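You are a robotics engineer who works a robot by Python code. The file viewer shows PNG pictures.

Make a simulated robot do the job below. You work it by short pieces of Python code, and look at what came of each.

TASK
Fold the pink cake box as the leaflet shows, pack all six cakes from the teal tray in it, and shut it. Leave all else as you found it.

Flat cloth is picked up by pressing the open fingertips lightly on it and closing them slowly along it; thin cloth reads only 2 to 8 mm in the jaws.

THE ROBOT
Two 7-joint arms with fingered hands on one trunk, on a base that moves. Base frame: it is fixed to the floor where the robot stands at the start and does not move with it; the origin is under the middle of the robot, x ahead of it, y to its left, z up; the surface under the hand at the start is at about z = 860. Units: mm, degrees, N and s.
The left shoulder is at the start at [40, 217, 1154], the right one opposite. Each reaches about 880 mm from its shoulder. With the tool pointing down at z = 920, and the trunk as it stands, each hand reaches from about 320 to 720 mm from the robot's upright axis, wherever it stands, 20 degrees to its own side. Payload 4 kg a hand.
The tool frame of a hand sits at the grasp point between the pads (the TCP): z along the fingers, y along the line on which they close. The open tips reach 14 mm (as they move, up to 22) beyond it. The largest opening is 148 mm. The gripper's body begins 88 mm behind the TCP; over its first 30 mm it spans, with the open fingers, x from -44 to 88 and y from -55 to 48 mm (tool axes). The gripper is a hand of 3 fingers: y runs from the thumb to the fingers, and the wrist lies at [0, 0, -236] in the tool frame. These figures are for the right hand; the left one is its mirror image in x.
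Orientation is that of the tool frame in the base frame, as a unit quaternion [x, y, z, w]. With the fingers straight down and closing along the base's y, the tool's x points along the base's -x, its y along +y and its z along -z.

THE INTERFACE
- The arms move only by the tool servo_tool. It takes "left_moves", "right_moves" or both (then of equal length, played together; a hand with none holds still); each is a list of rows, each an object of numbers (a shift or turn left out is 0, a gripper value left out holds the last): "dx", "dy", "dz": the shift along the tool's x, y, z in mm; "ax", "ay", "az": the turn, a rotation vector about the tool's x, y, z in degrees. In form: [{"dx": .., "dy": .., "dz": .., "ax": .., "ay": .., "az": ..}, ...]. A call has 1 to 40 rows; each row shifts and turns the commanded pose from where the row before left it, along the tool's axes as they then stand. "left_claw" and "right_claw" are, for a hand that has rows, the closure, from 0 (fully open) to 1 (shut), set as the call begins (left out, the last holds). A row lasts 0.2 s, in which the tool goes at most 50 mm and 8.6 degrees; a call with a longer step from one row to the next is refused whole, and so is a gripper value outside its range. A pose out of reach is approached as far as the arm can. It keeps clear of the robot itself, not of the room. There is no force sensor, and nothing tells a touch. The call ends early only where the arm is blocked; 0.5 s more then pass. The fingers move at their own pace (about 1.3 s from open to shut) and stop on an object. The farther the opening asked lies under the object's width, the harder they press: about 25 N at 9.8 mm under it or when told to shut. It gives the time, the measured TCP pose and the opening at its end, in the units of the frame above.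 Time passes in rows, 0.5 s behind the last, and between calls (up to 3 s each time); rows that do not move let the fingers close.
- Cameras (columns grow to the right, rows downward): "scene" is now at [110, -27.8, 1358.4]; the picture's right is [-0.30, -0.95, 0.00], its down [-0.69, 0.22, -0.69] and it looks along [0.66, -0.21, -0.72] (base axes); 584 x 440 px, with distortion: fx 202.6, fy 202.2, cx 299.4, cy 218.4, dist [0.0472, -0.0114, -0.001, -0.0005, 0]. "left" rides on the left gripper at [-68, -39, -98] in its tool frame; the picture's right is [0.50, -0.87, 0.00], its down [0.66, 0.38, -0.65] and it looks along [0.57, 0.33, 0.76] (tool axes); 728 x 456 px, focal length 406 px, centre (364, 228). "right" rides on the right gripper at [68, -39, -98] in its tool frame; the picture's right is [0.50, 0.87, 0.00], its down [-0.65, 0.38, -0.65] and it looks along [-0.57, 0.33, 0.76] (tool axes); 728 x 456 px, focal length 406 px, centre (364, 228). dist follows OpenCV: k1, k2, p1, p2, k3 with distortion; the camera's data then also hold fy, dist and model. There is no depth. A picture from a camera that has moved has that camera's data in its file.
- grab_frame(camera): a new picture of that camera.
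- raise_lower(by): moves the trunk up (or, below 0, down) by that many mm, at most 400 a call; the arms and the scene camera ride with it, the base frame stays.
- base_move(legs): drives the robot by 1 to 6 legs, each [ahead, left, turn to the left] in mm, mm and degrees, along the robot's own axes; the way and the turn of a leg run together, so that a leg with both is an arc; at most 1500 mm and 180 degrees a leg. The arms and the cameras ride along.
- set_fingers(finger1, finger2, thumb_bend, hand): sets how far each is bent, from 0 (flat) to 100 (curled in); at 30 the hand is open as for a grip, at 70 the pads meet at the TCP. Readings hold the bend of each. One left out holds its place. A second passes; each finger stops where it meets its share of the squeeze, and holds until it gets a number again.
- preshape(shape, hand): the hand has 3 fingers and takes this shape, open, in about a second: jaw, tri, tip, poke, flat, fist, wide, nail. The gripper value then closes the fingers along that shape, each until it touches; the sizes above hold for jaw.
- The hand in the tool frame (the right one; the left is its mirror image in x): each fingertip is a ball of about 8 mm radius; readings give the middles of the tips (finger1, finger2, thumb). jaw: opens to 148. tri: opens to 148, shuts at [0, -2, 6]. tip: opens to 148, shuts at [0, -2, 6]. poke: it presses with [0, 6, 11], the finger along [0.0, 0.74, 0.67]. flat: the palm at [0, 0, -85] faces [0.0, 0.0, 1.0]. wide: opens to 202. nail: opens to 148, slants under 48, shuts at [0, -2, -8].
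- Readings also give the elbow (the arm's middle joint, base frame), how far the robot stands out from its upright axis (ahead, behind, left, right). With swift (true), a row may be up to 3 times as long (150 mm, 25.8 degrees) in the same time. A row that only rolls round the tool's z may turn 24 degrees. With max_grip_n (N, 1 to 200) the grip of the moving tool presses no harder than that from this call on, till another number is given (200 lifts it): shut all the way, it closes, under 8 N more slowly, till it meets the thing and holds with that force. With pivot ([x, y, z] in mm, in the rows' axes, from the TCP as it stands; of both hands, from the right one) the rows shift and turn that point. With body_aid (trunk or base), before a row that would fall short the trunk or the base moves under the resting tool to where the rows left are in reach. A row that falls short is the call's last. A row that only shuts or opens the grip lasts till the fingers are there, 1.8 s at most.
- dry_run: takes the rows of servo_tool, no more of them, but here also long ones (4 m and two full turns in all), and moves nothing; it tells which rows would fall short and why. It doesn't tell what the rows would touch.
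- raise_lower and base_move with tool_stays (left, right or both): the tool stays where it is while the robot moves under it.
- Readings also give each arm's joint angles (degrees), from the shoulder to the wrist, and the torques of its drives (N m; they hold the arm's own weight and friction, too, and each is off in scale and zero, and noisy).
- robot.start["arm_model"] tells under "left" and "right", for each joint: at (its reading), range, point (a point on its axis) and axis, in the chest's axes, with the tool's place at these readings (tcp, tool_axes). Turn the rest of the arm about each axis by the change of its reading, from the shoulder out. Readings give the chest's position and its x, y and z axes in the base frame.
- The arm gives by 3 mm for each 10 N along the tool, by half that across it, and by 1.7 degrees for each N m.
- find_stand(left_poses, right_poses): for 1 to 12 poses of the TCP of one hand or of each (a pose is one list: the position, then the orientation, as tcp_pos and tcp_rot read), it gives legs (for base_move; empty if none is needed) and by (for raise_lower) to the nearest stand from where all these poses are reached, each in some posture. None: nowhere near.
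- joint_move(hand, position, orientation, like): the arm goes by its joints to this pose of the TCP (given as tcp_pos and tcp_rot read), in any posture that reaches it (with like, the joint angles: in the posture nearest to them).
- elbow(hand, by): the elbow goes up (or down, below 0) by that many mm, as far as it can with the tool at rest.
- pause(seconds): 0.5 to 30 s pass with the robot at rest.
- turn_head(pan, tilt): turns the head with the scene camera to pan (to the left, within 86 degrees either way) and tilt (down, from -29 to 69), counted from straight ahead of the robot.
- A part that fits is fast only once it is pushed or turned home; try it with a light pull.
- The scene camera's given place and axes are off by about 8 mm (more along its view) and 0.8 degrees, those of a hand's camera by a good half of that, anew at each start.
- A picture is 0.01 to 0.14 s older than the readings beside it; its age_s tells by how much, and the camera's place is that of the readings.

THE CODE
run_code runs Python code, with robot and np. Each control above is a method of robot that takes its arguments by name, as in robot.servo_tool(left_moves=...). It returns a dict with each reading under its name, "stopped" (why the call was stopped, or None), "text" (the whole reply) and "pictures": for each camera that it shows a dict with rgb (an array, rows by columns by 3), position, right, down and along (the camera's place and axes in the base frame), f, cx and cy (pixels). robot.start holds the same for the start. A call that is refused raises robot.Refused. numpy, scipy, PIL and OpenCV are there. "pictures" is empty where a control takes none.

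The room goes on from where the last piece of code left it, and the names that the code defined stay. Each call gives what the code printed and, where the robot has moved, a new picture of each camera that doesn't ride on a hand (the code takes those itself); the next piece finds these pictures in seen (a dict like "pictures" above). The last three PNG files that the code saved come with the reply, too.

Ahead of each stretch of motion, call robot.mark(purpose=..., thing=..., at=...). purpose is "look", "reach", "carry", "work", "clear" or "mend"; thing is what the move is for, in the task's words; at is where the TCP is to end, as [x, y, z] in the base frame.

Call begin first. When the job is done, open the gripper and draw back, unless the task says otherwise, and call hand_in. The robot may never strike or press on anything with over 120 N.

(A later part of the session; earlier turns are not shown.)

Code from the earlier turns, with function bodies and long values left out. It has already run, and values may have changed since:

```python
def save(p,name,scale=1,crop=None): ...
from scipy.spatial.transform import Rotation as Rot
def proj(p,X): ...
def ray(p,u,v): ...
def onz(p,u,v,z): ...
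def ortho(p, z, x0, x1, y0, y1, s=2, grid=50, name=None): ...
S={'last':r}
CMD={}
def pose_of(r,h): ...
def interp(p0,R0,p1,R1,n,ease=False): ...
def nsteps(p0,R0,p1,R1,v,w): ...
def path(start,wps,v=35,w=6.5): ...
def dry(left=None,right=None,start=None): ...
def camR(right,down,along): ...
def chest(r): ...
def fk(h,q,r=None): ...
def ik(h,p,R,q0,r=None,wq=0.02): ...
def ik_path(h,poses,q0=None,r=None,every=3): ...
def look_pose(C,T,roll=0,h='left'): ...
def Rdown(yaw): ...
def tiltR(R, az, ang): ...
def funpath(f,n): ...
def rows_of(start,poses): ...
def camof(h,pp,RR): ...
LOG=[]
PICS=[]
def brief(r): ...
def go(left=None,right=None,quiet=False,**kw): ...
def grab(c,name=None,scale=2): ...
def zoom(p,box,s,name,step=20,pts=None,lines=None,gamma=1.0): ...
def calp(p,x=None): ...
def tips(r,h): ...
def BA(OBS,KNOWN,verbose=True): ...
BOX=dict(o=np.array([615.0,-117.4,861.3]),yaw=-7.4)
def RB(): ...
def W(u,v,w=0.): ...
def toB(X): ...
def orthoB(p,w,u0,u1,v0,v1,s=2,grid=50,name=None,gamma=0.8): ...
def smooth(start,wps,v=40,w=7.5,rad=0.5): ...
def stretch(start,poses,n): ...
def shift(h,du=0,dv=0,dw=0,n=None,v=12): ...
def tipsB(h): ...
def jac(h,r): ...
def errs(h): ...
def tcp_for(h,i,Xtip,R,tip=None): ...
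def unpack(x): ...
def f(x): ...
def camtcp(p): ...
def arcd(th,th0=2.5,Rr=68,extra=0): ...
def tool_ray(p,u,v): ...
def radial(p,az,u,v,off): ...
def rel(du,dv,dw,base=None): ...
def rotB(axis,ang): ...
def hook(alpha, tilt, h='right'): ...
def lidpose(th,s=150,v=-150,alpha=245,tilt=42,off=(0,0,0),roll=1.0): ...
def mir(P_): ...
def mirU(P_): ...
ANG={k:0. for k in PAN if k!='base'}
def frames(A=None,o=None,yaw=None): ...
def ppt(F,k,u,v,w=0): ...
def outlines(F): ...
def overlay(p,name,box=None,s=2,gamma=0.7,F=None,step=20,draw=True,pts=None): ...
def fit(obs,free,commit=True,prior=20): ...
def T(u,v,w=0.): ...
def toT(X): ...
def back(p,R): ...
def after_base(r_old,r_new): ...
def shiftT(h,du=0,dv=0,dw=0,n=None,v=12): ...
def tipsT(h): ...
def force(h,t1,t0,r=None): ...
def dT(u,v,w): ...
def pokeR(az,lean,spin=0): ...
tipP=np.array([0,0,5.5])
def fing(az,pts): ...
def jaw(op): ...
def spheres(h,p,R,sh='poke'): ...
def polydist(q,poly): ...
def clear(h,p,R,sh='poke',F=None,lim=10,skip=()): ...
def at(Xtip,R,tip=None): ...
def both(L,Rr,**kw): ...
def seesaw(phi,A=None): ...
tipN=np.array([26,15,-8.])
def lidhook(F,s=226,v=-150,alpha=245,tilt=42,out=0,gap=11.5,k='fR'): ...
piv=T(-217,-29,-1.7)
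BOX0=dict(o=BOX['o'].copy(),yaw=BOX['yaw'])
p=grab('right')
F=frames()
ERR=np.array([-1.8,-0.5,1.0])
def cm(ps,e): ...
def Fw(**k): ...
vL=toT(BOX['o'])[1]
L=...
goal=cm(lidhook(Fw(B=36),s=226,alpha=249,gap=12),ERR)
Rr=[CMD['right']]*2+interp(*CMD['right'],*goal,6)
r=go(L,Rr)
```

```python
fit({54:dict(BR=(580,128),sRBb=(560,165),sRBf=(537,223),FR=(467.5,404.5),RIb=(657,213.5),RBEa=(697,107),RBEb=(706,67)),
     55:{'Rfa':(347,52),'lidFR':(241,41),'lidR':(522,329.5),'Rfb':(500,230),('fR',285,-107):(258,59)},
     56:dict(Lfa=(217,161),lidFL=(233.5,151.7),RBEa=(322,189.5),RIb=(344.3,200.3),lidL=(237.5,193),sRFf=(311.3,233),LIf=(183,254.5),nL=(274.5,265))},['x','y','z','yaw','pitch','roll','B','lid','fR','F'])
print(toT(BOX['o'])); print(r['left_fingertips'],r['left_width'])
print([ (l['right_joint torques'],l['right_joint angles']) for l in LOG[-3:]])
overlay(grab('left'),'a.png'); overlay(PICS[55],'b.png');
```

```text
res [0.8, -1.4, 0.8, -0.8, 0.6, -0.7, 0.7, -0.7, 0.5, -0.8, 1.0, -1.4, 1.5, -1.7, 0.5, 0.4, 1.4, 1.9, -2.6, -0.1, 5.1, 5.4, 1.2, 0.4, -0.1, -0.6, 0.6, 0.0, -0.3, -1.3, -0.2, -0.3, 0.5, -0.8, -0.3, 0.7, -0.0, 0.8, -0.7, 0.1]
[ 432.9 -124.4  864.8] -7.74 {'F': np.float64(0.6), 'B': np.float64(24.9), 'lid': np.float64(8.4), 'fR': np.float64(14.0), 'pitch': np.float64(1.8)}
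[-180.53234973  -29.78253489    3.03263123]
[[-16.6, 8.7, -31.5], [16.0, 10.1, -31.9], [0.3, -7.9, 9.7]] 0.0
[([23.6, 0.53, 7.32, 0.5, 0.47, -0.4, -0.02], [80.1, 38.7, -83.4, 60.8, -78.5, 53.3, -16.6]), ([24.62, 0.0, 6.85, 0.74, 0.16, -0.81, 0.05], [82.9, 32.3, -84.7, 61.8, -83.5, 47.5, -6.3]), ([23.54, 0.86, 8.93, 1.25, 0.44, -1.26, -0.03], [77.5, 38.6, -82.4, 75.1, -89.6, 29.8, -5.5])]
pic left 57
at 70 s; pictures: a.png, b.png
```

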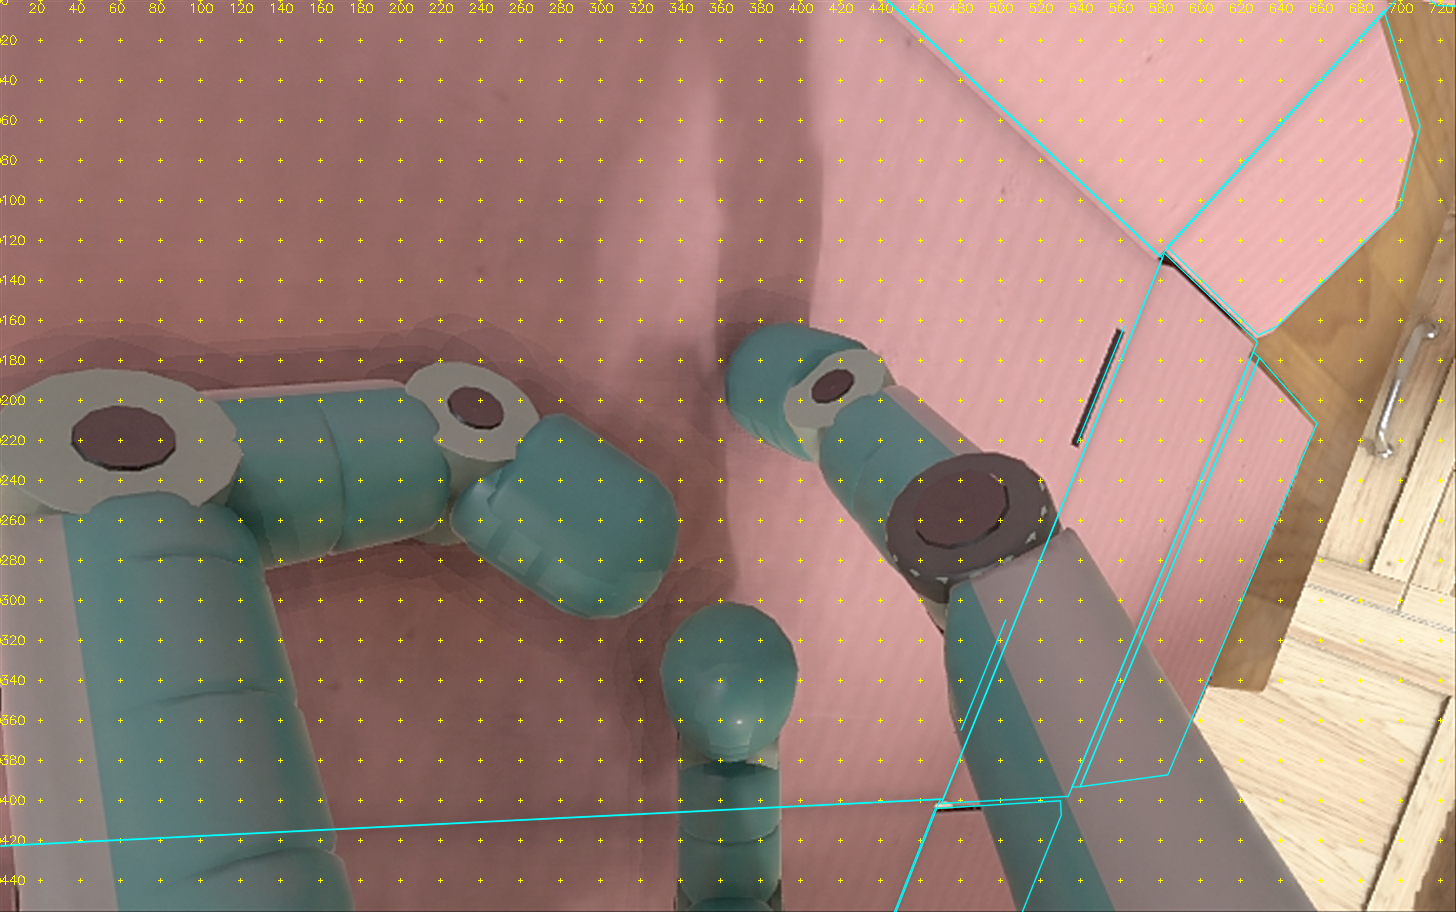

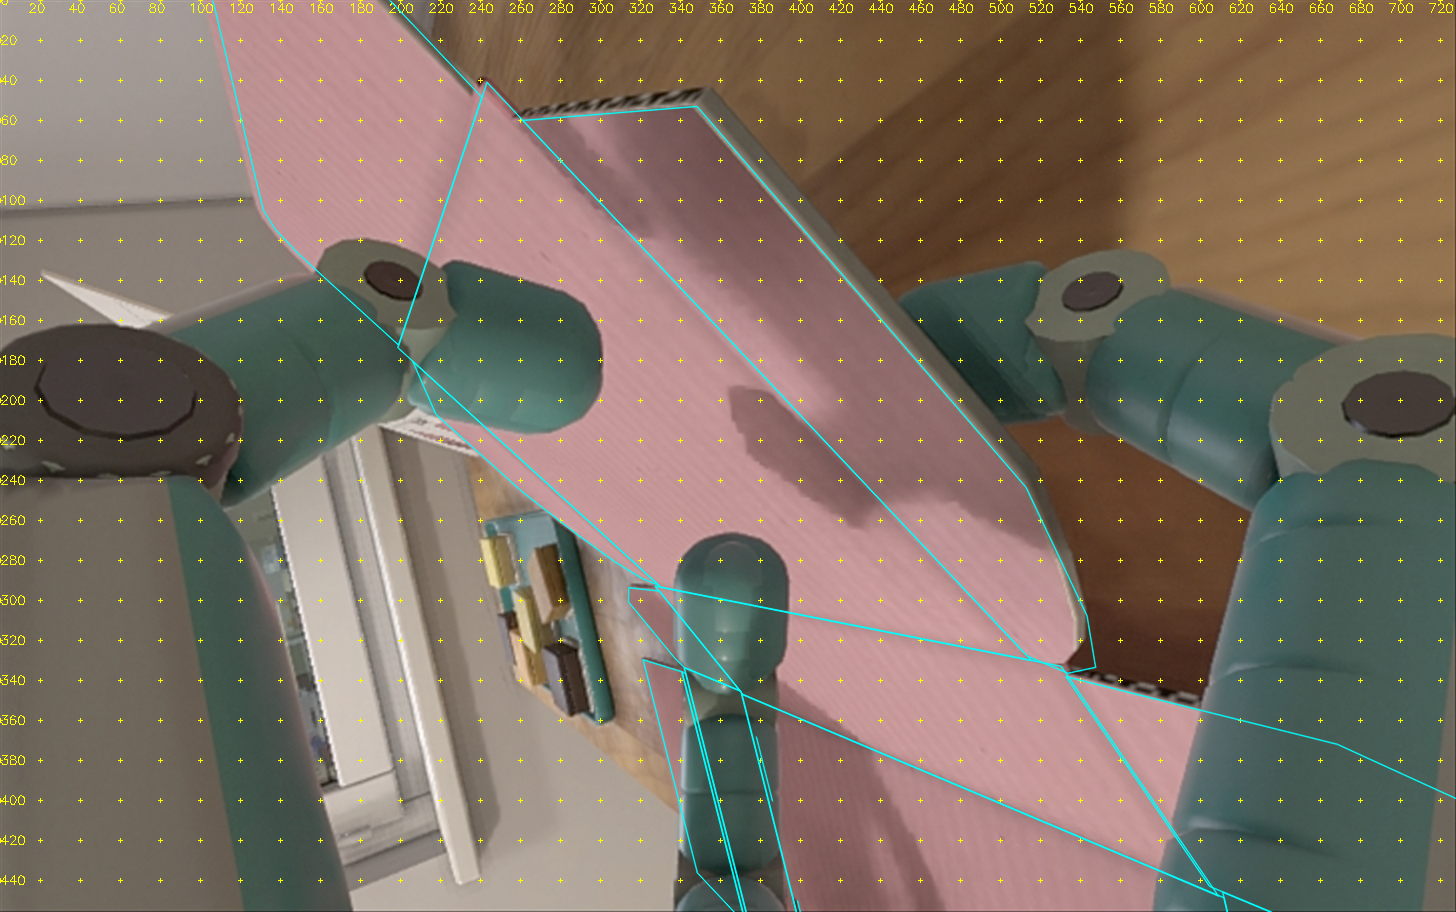

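```python
BOX['o'][2]=861.8; ANG.update(pitch=0,roll=0,F=0.3)
def lidhook2(F,s,v,alpha,tilt=42,gap=10.2):
    Rp=Rot.from_matrix(F['lid'][0]); R=Rp*RB().inv()*hook(alpha,tilt)
    return at(ppt(F,'fR',s,v,-gap),R,tipN)
F=frames(); print(((tips(r,'right')-F['fR'][1])@F['fR'][0]).round(1))
Rr=[]
for B_,s_,v_,al,tl_ in [(31,222,-148,251,42),(37,218,-145,253,43),(43,213,-142,255,44),(49,208,-139,257,45),(55,204,-137,259,46),(61,201,-136,261,46),(67,199,-135,263,46),(73,198,-135,264,46),(78,198,-135,265,46),(81,198,-135,265,46)]:
    F=Fw(B=B_,lid=9,fR=12); ps=lidhook2(F,s_,v_,al,tl_); Rr.append(cm(ps,ERR))
    if B_ in (43,61,81): print(B_,clear('right',*ps,'nail46',F,lim=5),clear('left',*pose_of(r,'left'),F=F,skip=('base',)))
print([round(np.degrees((a[1].inv()*b[1]).magnitude()),1) for a,b in zip([CMD['right']]+Rr,Rr)])
ik_path('right',Rr)
robot.mark(purpose="work",thing="pink cake box back wall",at=Rr[-1][0].tolist())
r=go(right=Rr); print(tipsT('left')[2],r['left_fingertips'][2],r['left_joint torques'],r['right_joint torques'])
ANG.update(B=81,lid=9,fR=12)
overlay(grab('left'),'a.png'); overlay(grab('right'),'b.png'); overlay(grab('scene'),'c.png',(150,80,450,300),5.5);
```

```text
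[[ 224.  -149.5   -0.4]
 [ 209.3 -116.8   38. ]
 [ 257.8 -136.    35.7]]
43 {'fR:f10': -0.0} {'table:th0': 1.2}
61 {'fR:f10': -0.0} {'table:th0': 1.2}
81 {'fR:f10': -0.0} {'table:th0': 1.2}
[np.float64(4.3), np.float64(6.7), np.float64(6.7), np.float64(6.6), np.float64(6.6), np.float64(6.3), np.float64(6.3), np.float64(6.1), np.float64(5.1), np.float64(3.0)]
0 [ 76.  39. -81.  76. -89.  28. -10.] 0.0 [ 181. -506. 1082.]
3 [  70.   46.  -79.   90. -100.   12.   -8.] 0.0 [ 143. -536. 1061.]
6 [  55.   48.  -65.   99. -119.    7.  -12.] 0.0 [ 104. -543. 1008.]
9 [  43.   48.  -55.  103. -128.   -0.  -18.] 0.0 [  74. -539.  968.]
left [ 432.2 -125.   875.5] err [-0.4 -3.2  9.2] [-0.5 -0.7 -0.2] w 0.0 bend [78.0, 78.0, 90.0] q [86, 24, -104, 116, -164, 76, 58]
right [ 492.9 -241.5  986. ] err [-0.8  1.3  2.1] [ 0.2  0.  -0.2] w 46.5 bend [62.0, 62.0, 50.0] q [41, 47, -53, 105, -141, 2, -7]
[-177.5  -33.5    8.9] [0.8, -0.3, 6.7] [8.4, 1.06, 2.01, 0.14, 1.98, 0.83, -0.03] [14.29, 4.07, 6.43, 3.52, -0.05, -1.07, 0.02]
pic left 58
pic right 59
pic scene 60
at 72 s; pictures: scene, a.png, b.png, c.png
```

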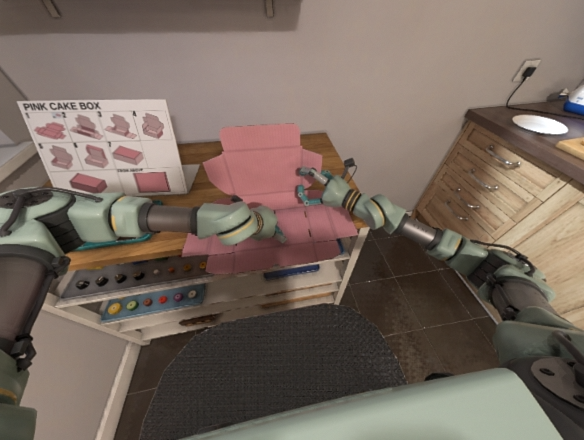

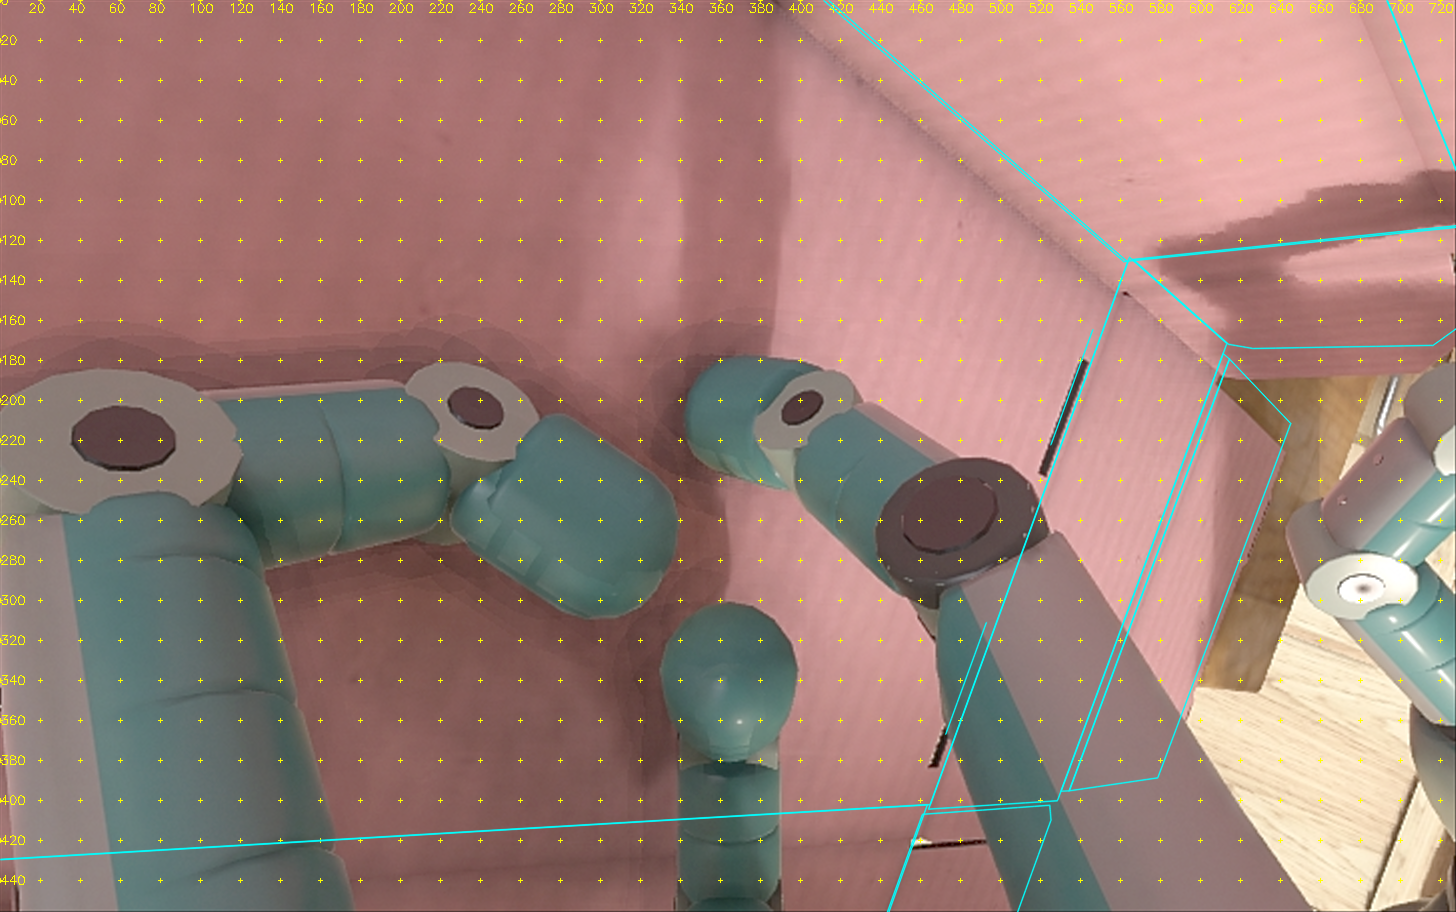

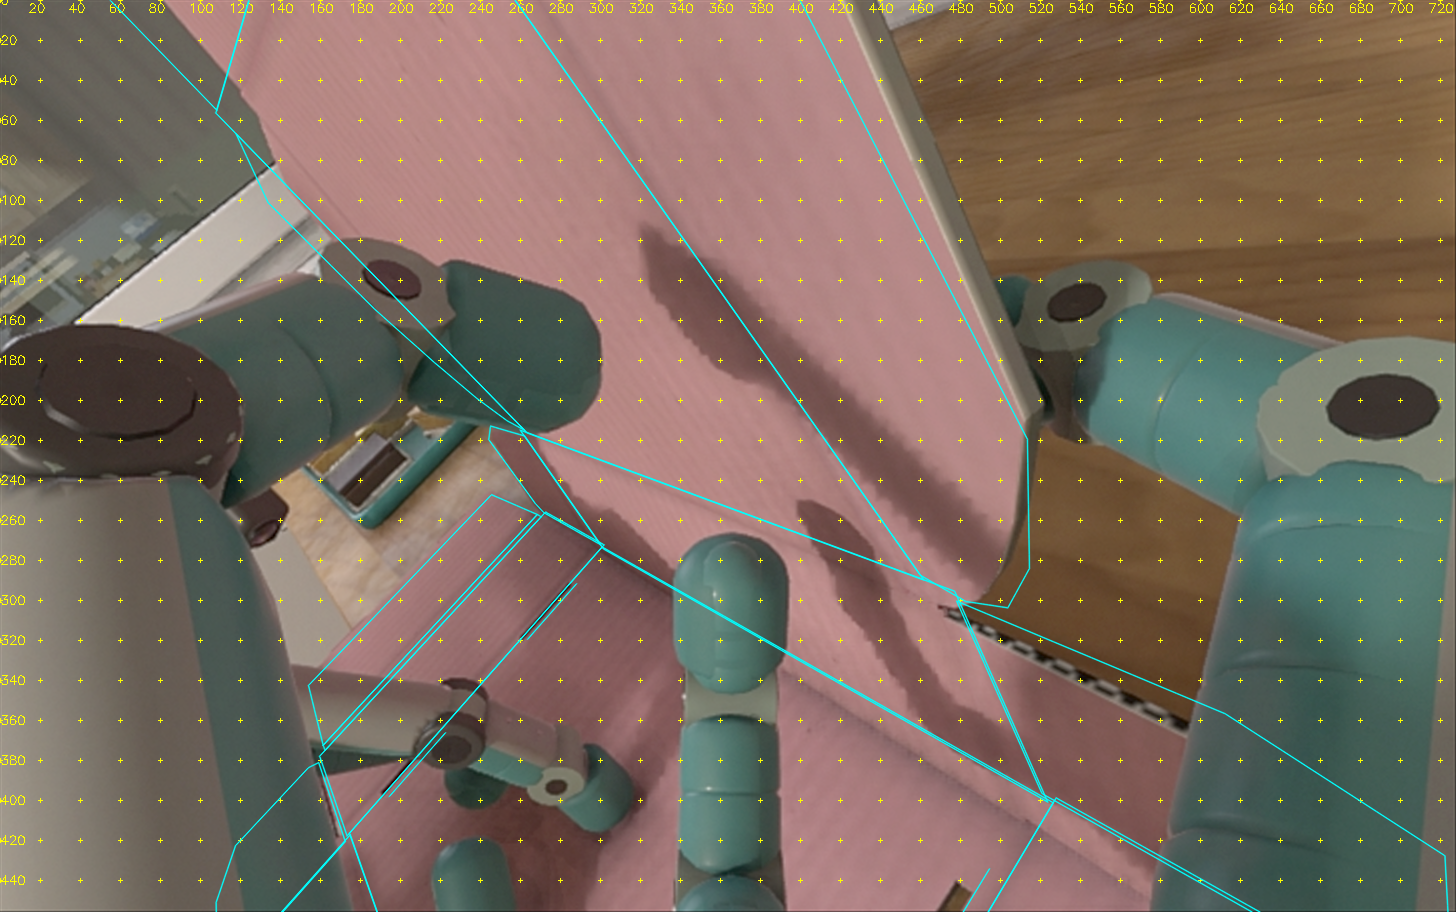

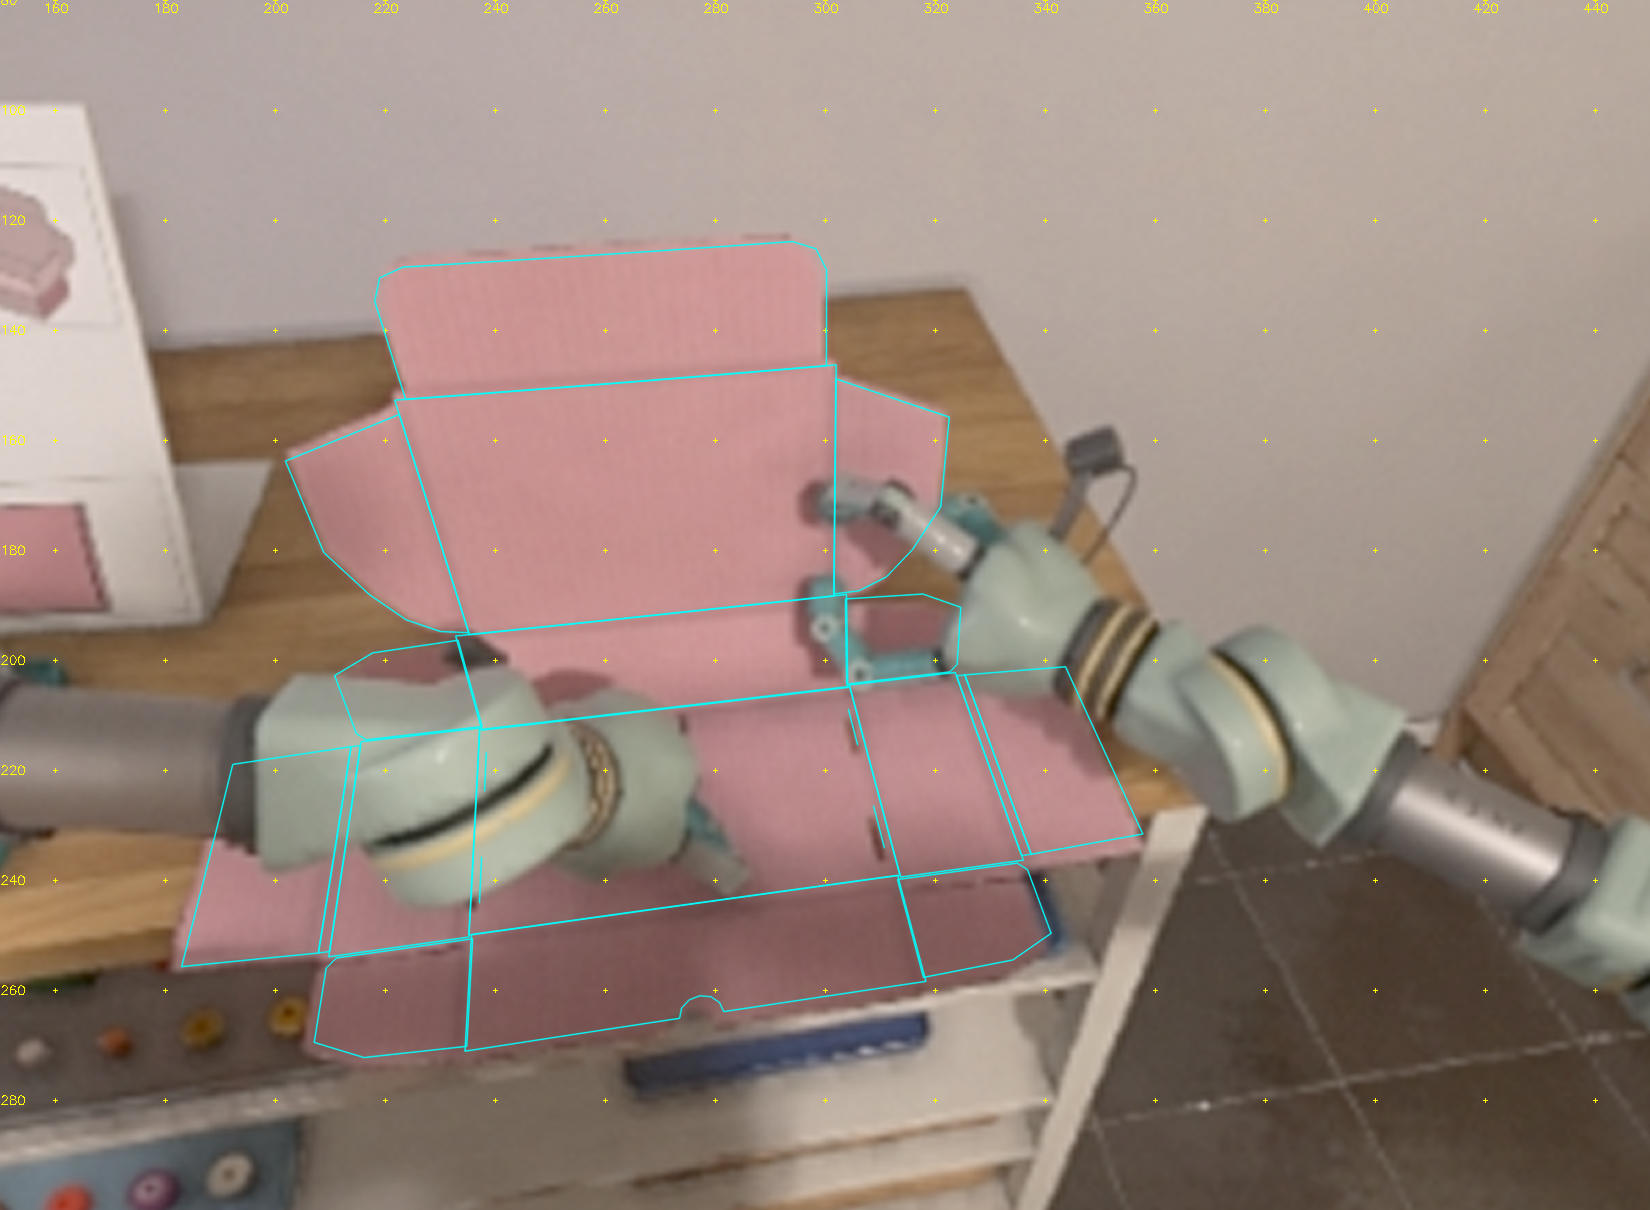

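```python
fit({58:dict(BR=(562.5,146.5),sRBb=(542.5,180),sRBf=(521.5,237.5),FR=(456.5,424),RIb=(641,223),sRFf=(466.5,383.5)),
     59:{'lidR':(468,303),'lidFL':(119,43),'Rfb':(515,203),'sLBf':(259,320),'sLFf':(191,398),'sRBb':(482,443)},
     60:dict(Lfa=(202.3,162.3),Rfa=(322.5,155.7),lidFL=(222,151.3),lidFR=(301.5,145.5),sRFf=(310,236),LIf=(181,256.3),RIf=(357.5,234.5),nL=(273,267.5))},['x','y','yaw','B','lid','fR'])
print(toT(BOX['o']))
Xtip=CMD['left'][0]+CMD['left'][1].apply(tipP); print(toB(Xtip))
F=Fw(B=112,lid=8)
for az,lean,spin in [(-29,41,0),(-20,48,0),(-29,50,0),(-29,46,20),(-29,46,-20),(-35,48,25),(-15,48,0)]:
    ps=at(Xtip+[0,0,7],pokeR(az,lean,spin)); q,e=ik('left',*ps,r['left_joint angles'])
    print(az,lean,spin,clear('left',*ps,F=F,lim=20,skip=('oL','oR','F')),q.round(),round(e,1))
```

```text
res [-1.6, -2.4, -1.0, -0.7, -1.2, -0.7, -0.9, -1.8, -0.4, 0.5, -0.8, -1.1, -6.0, -0.9, 1.4, 2.4, 1.2, 3.5, 0.2, 1.1, -0.5, 1.1, 0.6, 2.0, -0.1, -0.1, -0.5, -1.2, 0.7, -0.0, -0.6, 0.2, 0.3, 0.2, 0.6, 0.1, 0.4, -0.3, -0.8, -0.3]
[ 427.3 -121.7  861.8] -8.65 {'F': 0.3, 'B': np.float64(79.5), 'lid': np.float64(5.7), 'fR': np.float64(9.0)}
[-186.49102408  -27.85477981    0.        ]
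[ 8.51601434 -0.95838895  0.3       ]
-29 41 0 {'base:th0': -0.8, 'base:f10': 10.7, 'base:f11': 10.7, 'base:f12': 18.4, 'base:f20': 10.7, 'base:f21': 10.7, 'base:f22': 18.4, 'lid:cam': -12.9, 'fL:cam': 0.8, 'table:th0': 0.9, 'table:f10': 12.4, 'table:f11': 12.4, 'table:f20': 14.5, 'table:f21': 14.5} [  85.   24. -104.  115. -163.   75.   57.] 0.0
-20 48 0 {'base:th0': -0.9, 'base:f10': 6.2, 'base:f11': 6.2, 'base:f12': 10.8, 'base:f20': 6.2, 'base:f21': 6.2, 'base:f22': 10.8, 'lid:cam': 13.5, 'fL:cam': 17.2, 'table:th0': 0.8, 'table:f10': 7.9, 'table:f11': 7.9, 'table:f12': 12.5, 'table:f20': 9.8, 'table:f21': 9.8} [ 109.    5. -136.  115. -164.   63.  105.] 19.2
-29 50 0 {'base:th0': -0.9, 'base:f10': 4.9, 'base:f11': 4.9, 'base:f12': 8.6, 'base:f20': 4.9, 'base:f21': 4.9, 'base:f22': 8.6, 'lid:cam': 4.7, 'fL:cam': 7.2, 'table:th0': 0.8, 'table:f10': 6.6, 'table:f11': 6.6, 'table:f12': 10.3, 'table:f20': 10.0, 'table:f21': 10.0} [  94.   23. -116.  115. -164.   63.   72.] 26.4
-29 46 20 {'base:th0': -0.9, 'base:f10': -0.0, 'base:f11': -0.0, 'base:f12': 0.5, 'base:f20': 16.8, 'base:f21': 16.8, 'lid:cam': 19.0, 'fL:cam': 18.8, 'table:th0': 0.8, 'table:f10': 1.7, 'table:f11': 1.7, 'table:f12': 3.6, 'table:f20': 18.9, 'table:f21': 18.9} [  96.   20. -119.  116. -164.   63.   96.] 12.0
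-29 46 -20 {'base:th0': -0.9, 'base:f10': 16.8, 'base:f11': 16.8, 'base:f20': -0.0, 'base:f21': -0.0, 'base:f22': 0.6, 'lid:cam': -16.5, 'table:th0': 0.8, 'table:f10': 18.5, 'table:f11': 18.5, 'table:f20': 7.6, 'table:f21': 7.6} [  96.   20. -119.  116. -164.   63.   56.] 12.0
-35 48 25 {'base:th0': -0.9, 'base:f10': -3.2, 'base:f11': -4.6, 'base:f12': -4.6, 'base:f20': 18.3, 'base:f21': 18.3, 'lid:cam': 19.9, 'fL:cam': 18.2, 'table:th0': 0.8, 'table:f10': -1.5, 'table:f11': -2.6, 'table:f12': -2.4} [  84.   28. -105.  116. -164.   63.   81.] 12.2
-15 48 0 {'base:th0': -0.9, 'base:f10': 6.2, 'base:f11': 6.2, 'base:f12': 10.8, 'base:f20': 6.2, 'base:f21': 6.2, 'base:f22': 10.8, 'table:th0': 0.8, 'table:f10': 7.9, 'table:f11': 7.9, 'table:f12': 13.7, 'table:f20': 9.1, 'table:f21': 9.1} [ 114.   -4. -143.  115. -164.   64.  121.] 13.7
at 72 s; pictures: none, as the robot has not moved
```

```python
RLh2=pokeR(-31,43,12); Xt=W(3,-1,0.3)
print(clear('left',*at(Xt+[0,0,7],RLh2),F=Fw(B=111,lid=7),lim=15,skip=('oL','oR','F')),ik('left',*at(Xt,RLh2),r['left_joint angles']))
F=frames(); print(((tips(r,'right')-F['fR'][1])@F['fR'][0]).round(1))
Rr=[]
for B_ in [83,88,94,100,105,109,111]:
    F=Fw(B=B_,lid=6.5,fR=9); ps=lidhook2(F,198,-135,265+(B_-80)*0.45,46,gap=8.5); Rr.append(cm(ps,ERR))
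print(clear('right',*ps,'nail46',F,lim=15),toT(ps[0]-ps[1].apply([0,0,236])))
print([round(np.degrees((a[1].inv()*b[1]).magnitude()),1) for a,b in zip([CMD['right']]+Rr,Rr)],np.linalg.norm(Rr[0][0]-CMD['right'][0]))
ik_path('right',Rr)
L=interp(*CMD['left'],*at(Xt,RLh2),3)
dry(L,Rr);
```

```text
{'base:th0': -0.8, 'base:f10': 4.9, 'base:f11': 4.9, 'base:f12': 8.7, 'base:f20': 14.6, 'base:f21': 14.6, 'lid:cam': 8.7, 'fL:cam': 9.0, 'table:th0': 0.9, 'table:f10': 6.6, 'table:f11': 6.6, 'table:f12': 10.5} (array([  94.11853599,   21.28863803, -117.88286714,  115.98799316,
       -164.        ,   63.90315638,   84.8564373 ]), np.float64(2.9434691371305144))
[[ 200.2 -133.9   -9.8]
 [ 174.1 -105.8   24.8]
 [ 225.9 -111.8   28.2]]
{'fR:f10': -1.7, 'fR:f11': 6.3, 'fR:f12': 12.8} [-332.95659322 -301.81345971   49.32064852]
[np.float64(1.7), np.float64(5.5), np.float64(6.6), np.float64(6.6), np.float64(5.5), np.float64(4.4), np.float64(2.2)] 9.84693025642846
0 [  39.   47.  -51.  107. -143.    5.   -8.] 0.0 [  64. -537.  958.]
3 [  28.   45.  -44.  109. -154.   -2.  -18.] 0.0 [  30. -527.  924.]
6 [  21.   43.  -39.  109. -159.   -9.  -25.] 0.0 [   8. -514.  900.]
left hand would fall short: row 3 (row 3: joint 5 at its end (1 is at the shoulder); short by 3.0 mm and 4.0 degrees; another posture of the arm reaches the last pose; with body_aid the robot looks for a place from which the rows are in reach)
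left fingertips at the last pose, as now bent (base frame): [[411.0, -91.0, 884.0], [394.0, -119.0, 888.0], [429.0, -125.0, 864.0]]
right fingertips at the last pose, as now bent (base frame): [[437.0, -259.0, 974.0], [427.0, -231.0, 933.0], [404.0, -219.0, 978.0]]
at 72 s; pictures: scene
```

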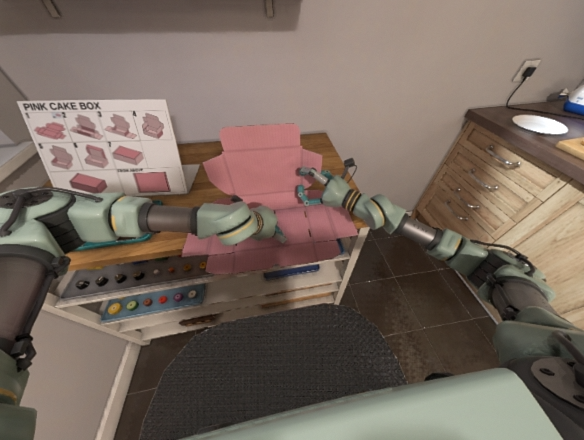

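```python
RLh2=pokeR(-33,40.5,17); Xt=W(2,-1,0.3)
print(clear('left',*at(Xt+[0,0,7],RLh2),F=Fw(B=111,lid=7),lim=15,skip=('oL','oR','F')))
L=interp(*CMD['left'],*at(Xt,RLh2),3)
rr=dry(L,Rr)
if 'every row is in reach' in rr['text']:
    robot.mark(purpose="work",thing="pink cake box back wall",at=Rr[-1][0].tolist())
    r=go(L,Rr); print(tipsT('left')[2],r['left_fingertips'][2],r['left_joint torques'],r['right_joint torques'])
    ANG.update(B=111,lid=6.5,fR=9)
    overlay(grab('left'),'a.png'); overlay(grab('right'),'b.png'); overlay(grab('scene'),'c.png',(150,80,450,300),5.5);
```

```text
{'base:th0': -0.8, 'base:f10': 5.1, 'base:f11': 5.1, 'base:f12': 9.1, 'lid:cam': 7.4, 'fL:cam': 7.5, 'table:th0': 0.9, 'table:f10': 6.8, 'table:f11': 6.8, 'table:f12': 11.2}
every row is in reach
left fingertips at the last pose, as now bent (base frame): [[410.0, -91.0, 884.0], [394.0, -120.0, 890.0], [428.0, -124.0, 864.0]]
right fingertips at the last pose, as now bent (base frame): [[437.0, -259.0, 974.0], [427.0, -231.0, 933.0], [404.0, -219.0, 978.0]]
left [ 426.5 -122.1  876.2] err [ 0.1 -1.4  9.9] [-0.6 -1.  -0.2] w 0.0 bend [78.0, 78.0, 90.0] q [81, 26, -98, 117, -164, 76, 66]
right [ 427.9 -232.2  965.3] err [-2.1  0.1  2.9] [ 0.1  0.  -0.4] w 46.5 bend [62.0, 62.0, 50.0] q [22, 44, -41, 111, -141, -8, -43]
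[-183.5  -31.5    9.7] [0.8, -0.3, 6.7] [7.61, -0.05, 1.61, 1.08, 1.87, 0.64, 0.06] [10.81, 4.91, 5.57, 3.93, -0.07, -0.59, 0.04]
pic left 61
pic right 62
pic scene 63
at 74 s; pictures: scene, a.png, b.png, c.png
```

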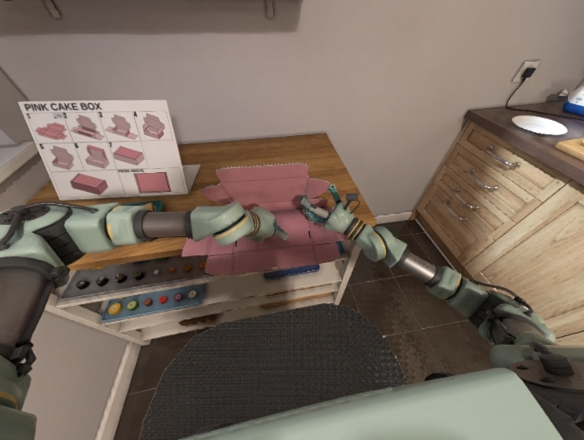

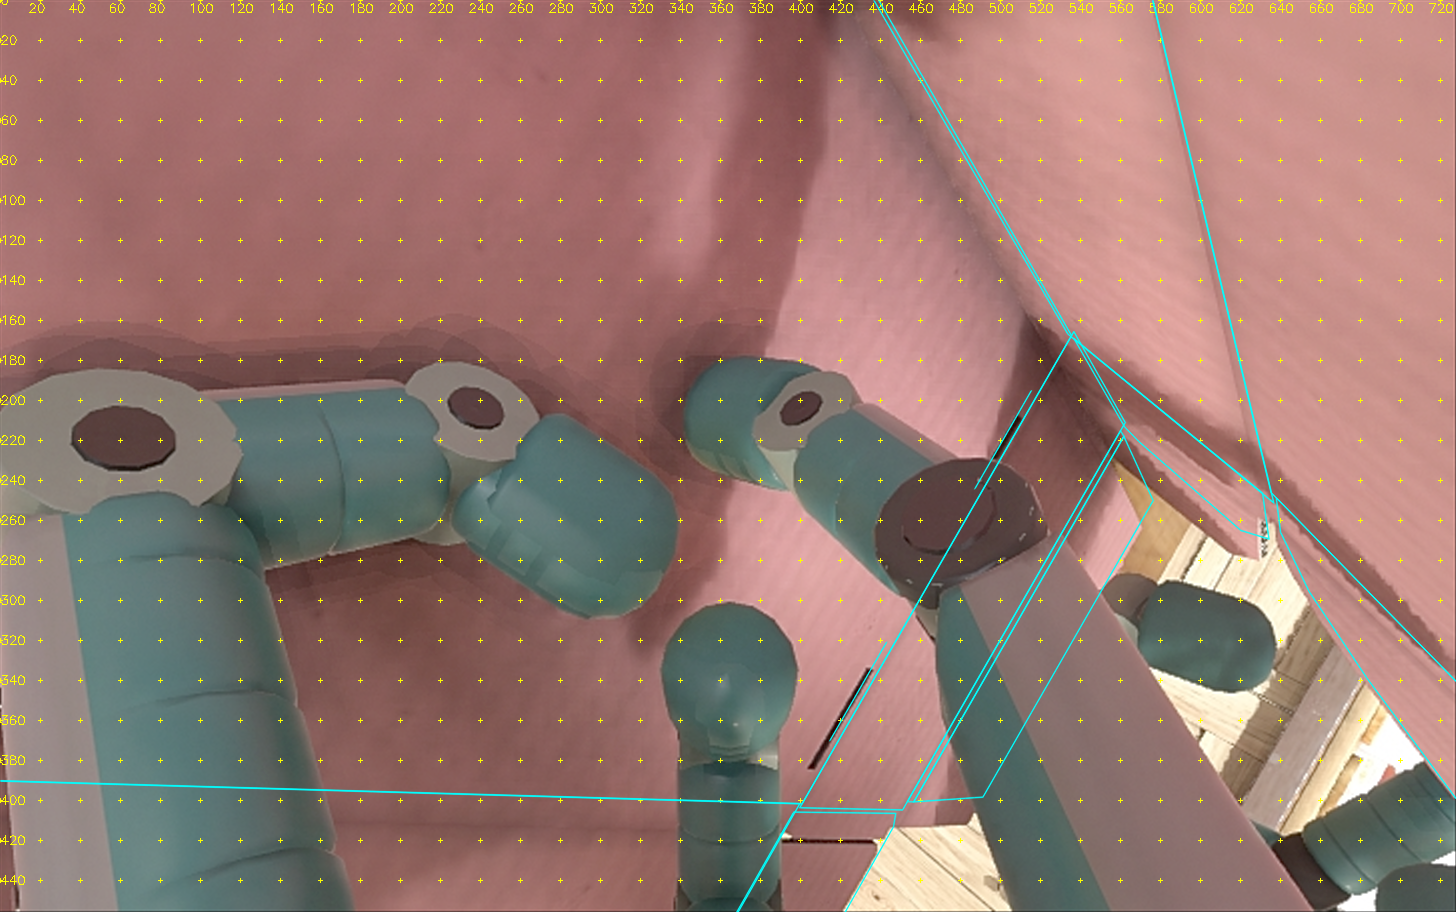

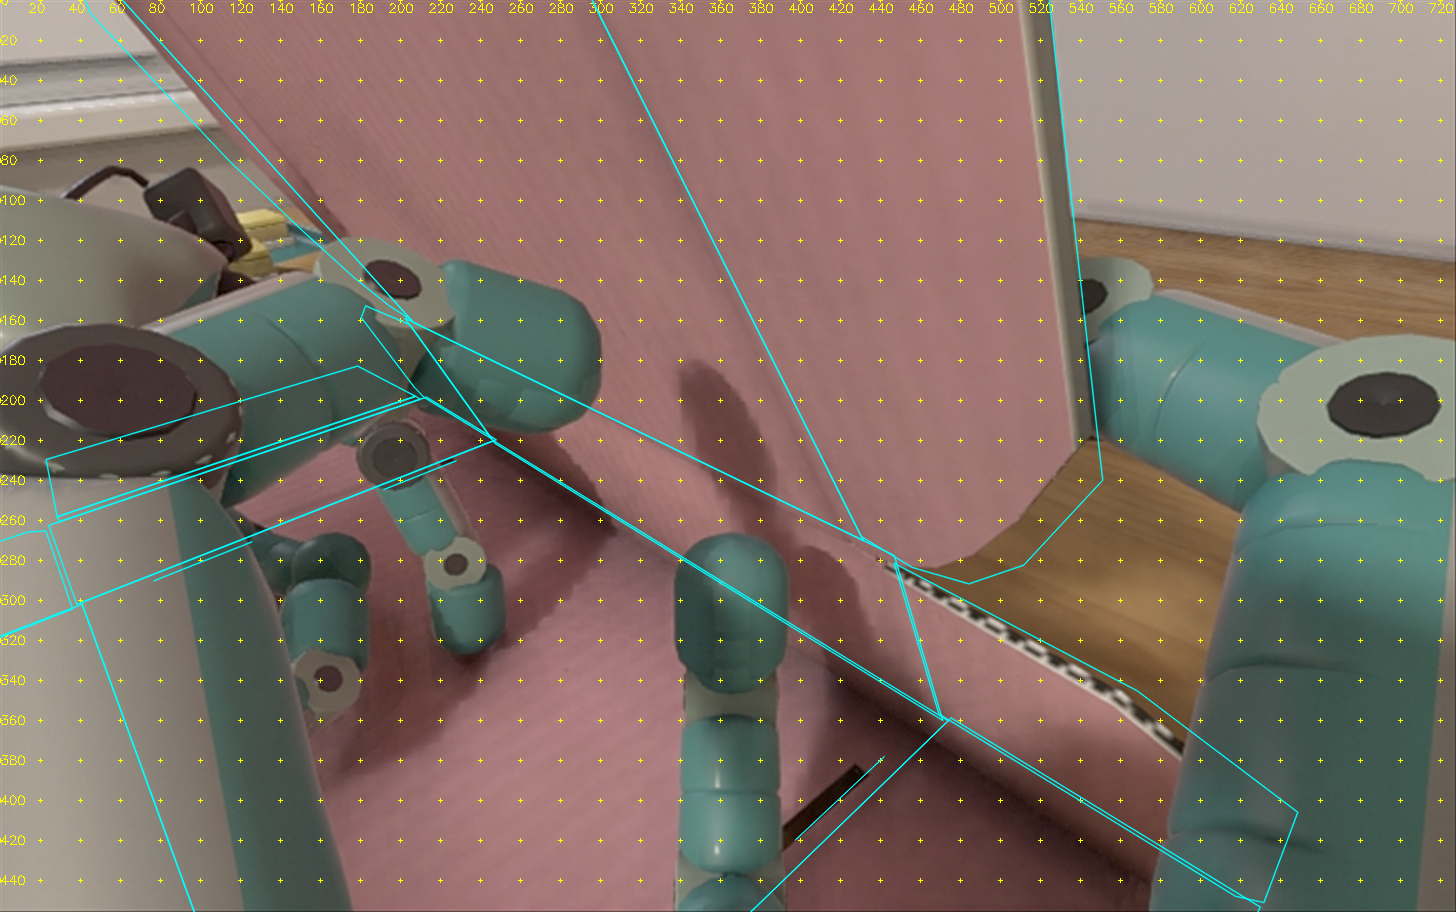

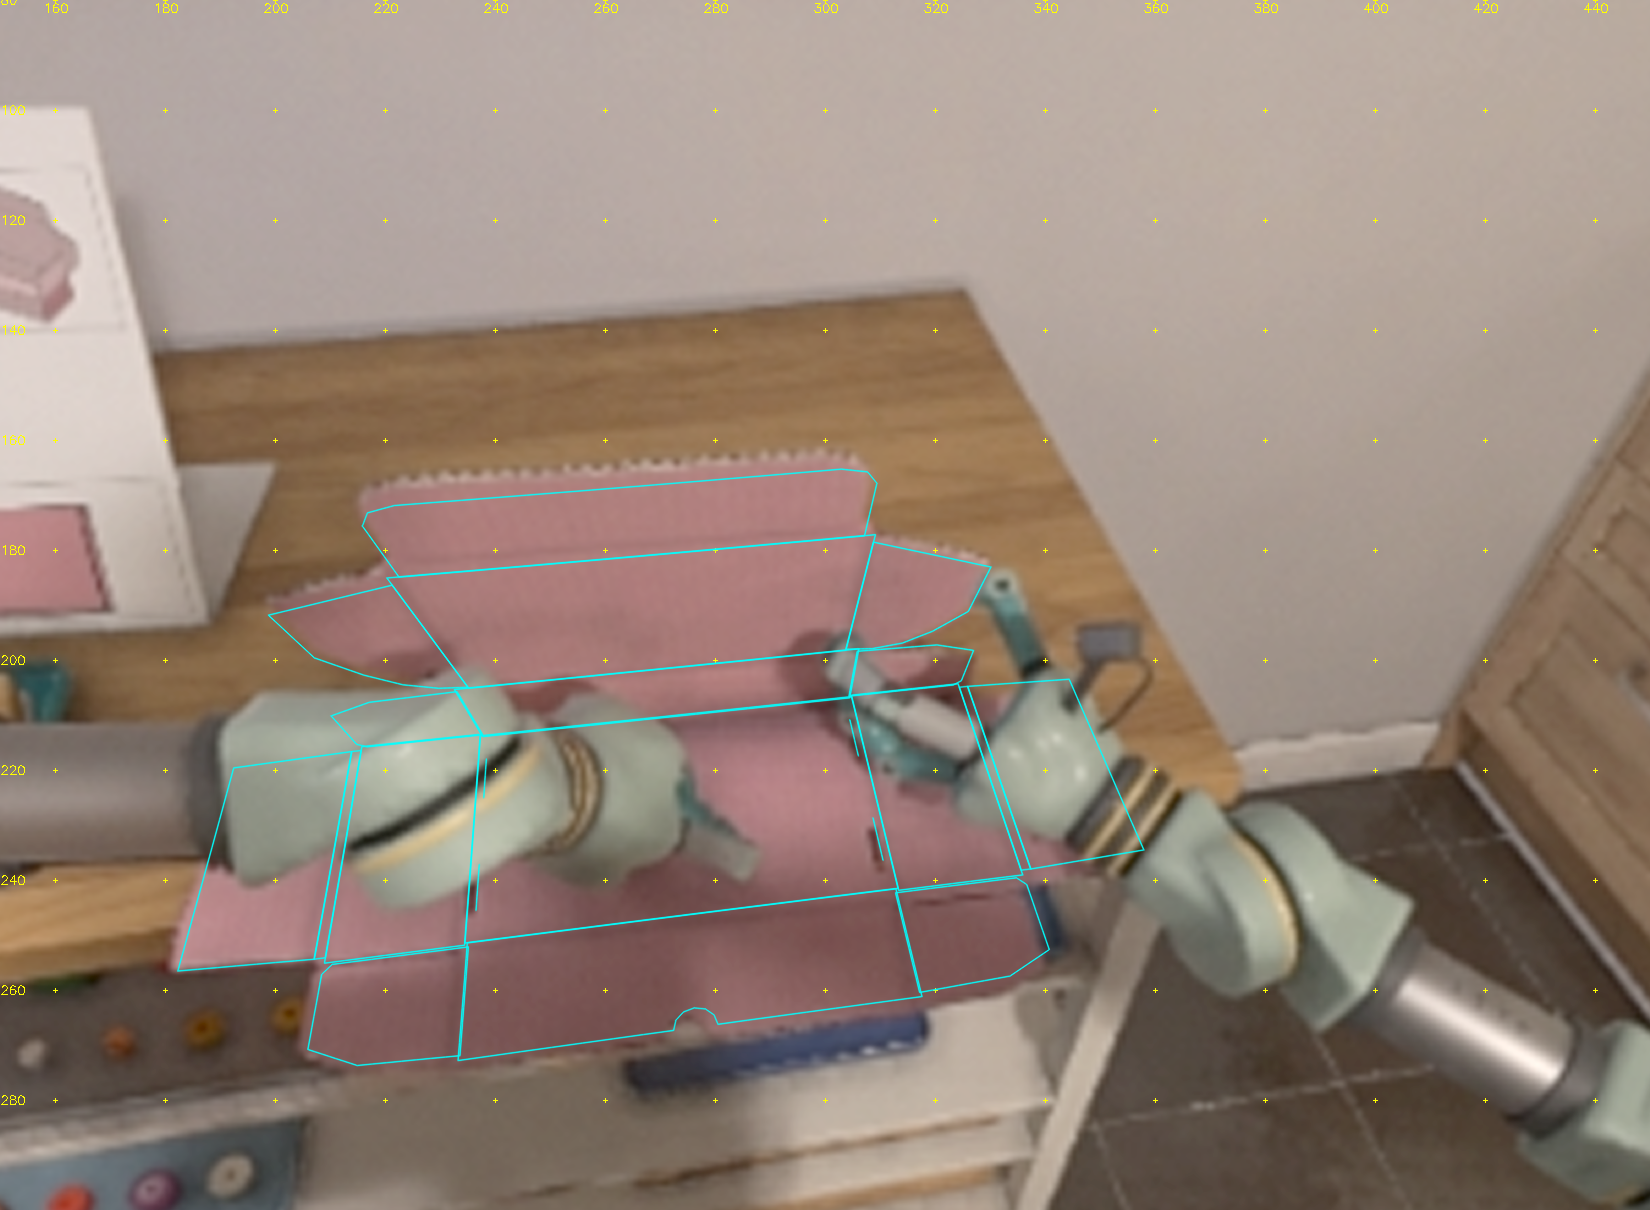

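```python
fit({61:dict(sRFb=(434.5,334),sRFf=(405,384),RIf=(485.5,411.5),RIb=(575,262)),
     62:{'lidR':(441,283),'Rfb':(538,224),'sRBb':(432,385.5)},
     63:dict(Lfa=(198.3,189.7),Rfa=(330.5,182),lidFL=(219.5,183.5),lidFR=(309,177),sRFf=(309.5,238),LIf=(180.7,256.3),nL=(272,269))},['x','y','yaw','B','lid','fR'])
Rr=[]
for B_,l_,f_ in [(106,5,7),(101,3,4),(96,1.5,2),(92,0.5,1),(90,0,0)]:
    F=Fw(B=B_,lid=l_,fR=f_); ps=lidhook2(F,200,-137,265+(B_-80)*0.45,46,gap=11); Rr.append(cm(ps,ERR))
Rr=smooth(CMD['right'],[Rr[1]+(25,),Rr[-1]+(20,)])
robot.mark(purpose="clear",thing="pink cake box back wall",at=Rr[-1][0].tolist())
r=go(right=Rr); print(r['right_joint torques'])
ANG.update(B=90,lid=0,fR=0)
overlay(grab('left'),'a.png'); overlay(grab('right'),'b.png'); overlay(grab('scene'),'c.png',(150,80,450,300),5.5);
```

```text
res [-0.2, -0.7, -0.1, -0.8, -1.0, -0.6, -2.2, -0.1, -8.8, -2.8, 1.6, 1.5, -0.6, 0.5, -0.5, 0.3, -0.8, -0.2, 0.4, -0.2, -1.3, -0.2, 0.4, 0.5, 0.3, 0.1, -1.4, 0.1]
[ 422.4 -119.   861.8] -9.98 {'F': 0.3, 'B': np.float64(110.5), 'lid': np.float64(4.5), 'fR': np.float64(5.3)}
left [ 426.6 -122.2  876. ] err [ 0.2 -1.5  9.7] [-0.6 -1.  -0.2] w 0.0 bend [78.0, 78.0, 89.0] q [81, 26, -98, 117, -164, 76, 66]
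right [ 472.8 -239.7  986.2] err [-1.8 -0.2  1.6] [ 0.2  0.1 -0.2] w 46.5 bend [62.0, 62.0, 50.0] q [30, 42, -35, 112, -132, 20, -34]
[14.92, 4.93, 6.61, 3.76, -0.14, -1.18, 0.12]
pic left 64
pic right 65
pic scene 66
at 76 s; pictures: scene, a.png, b.png, c.png
```

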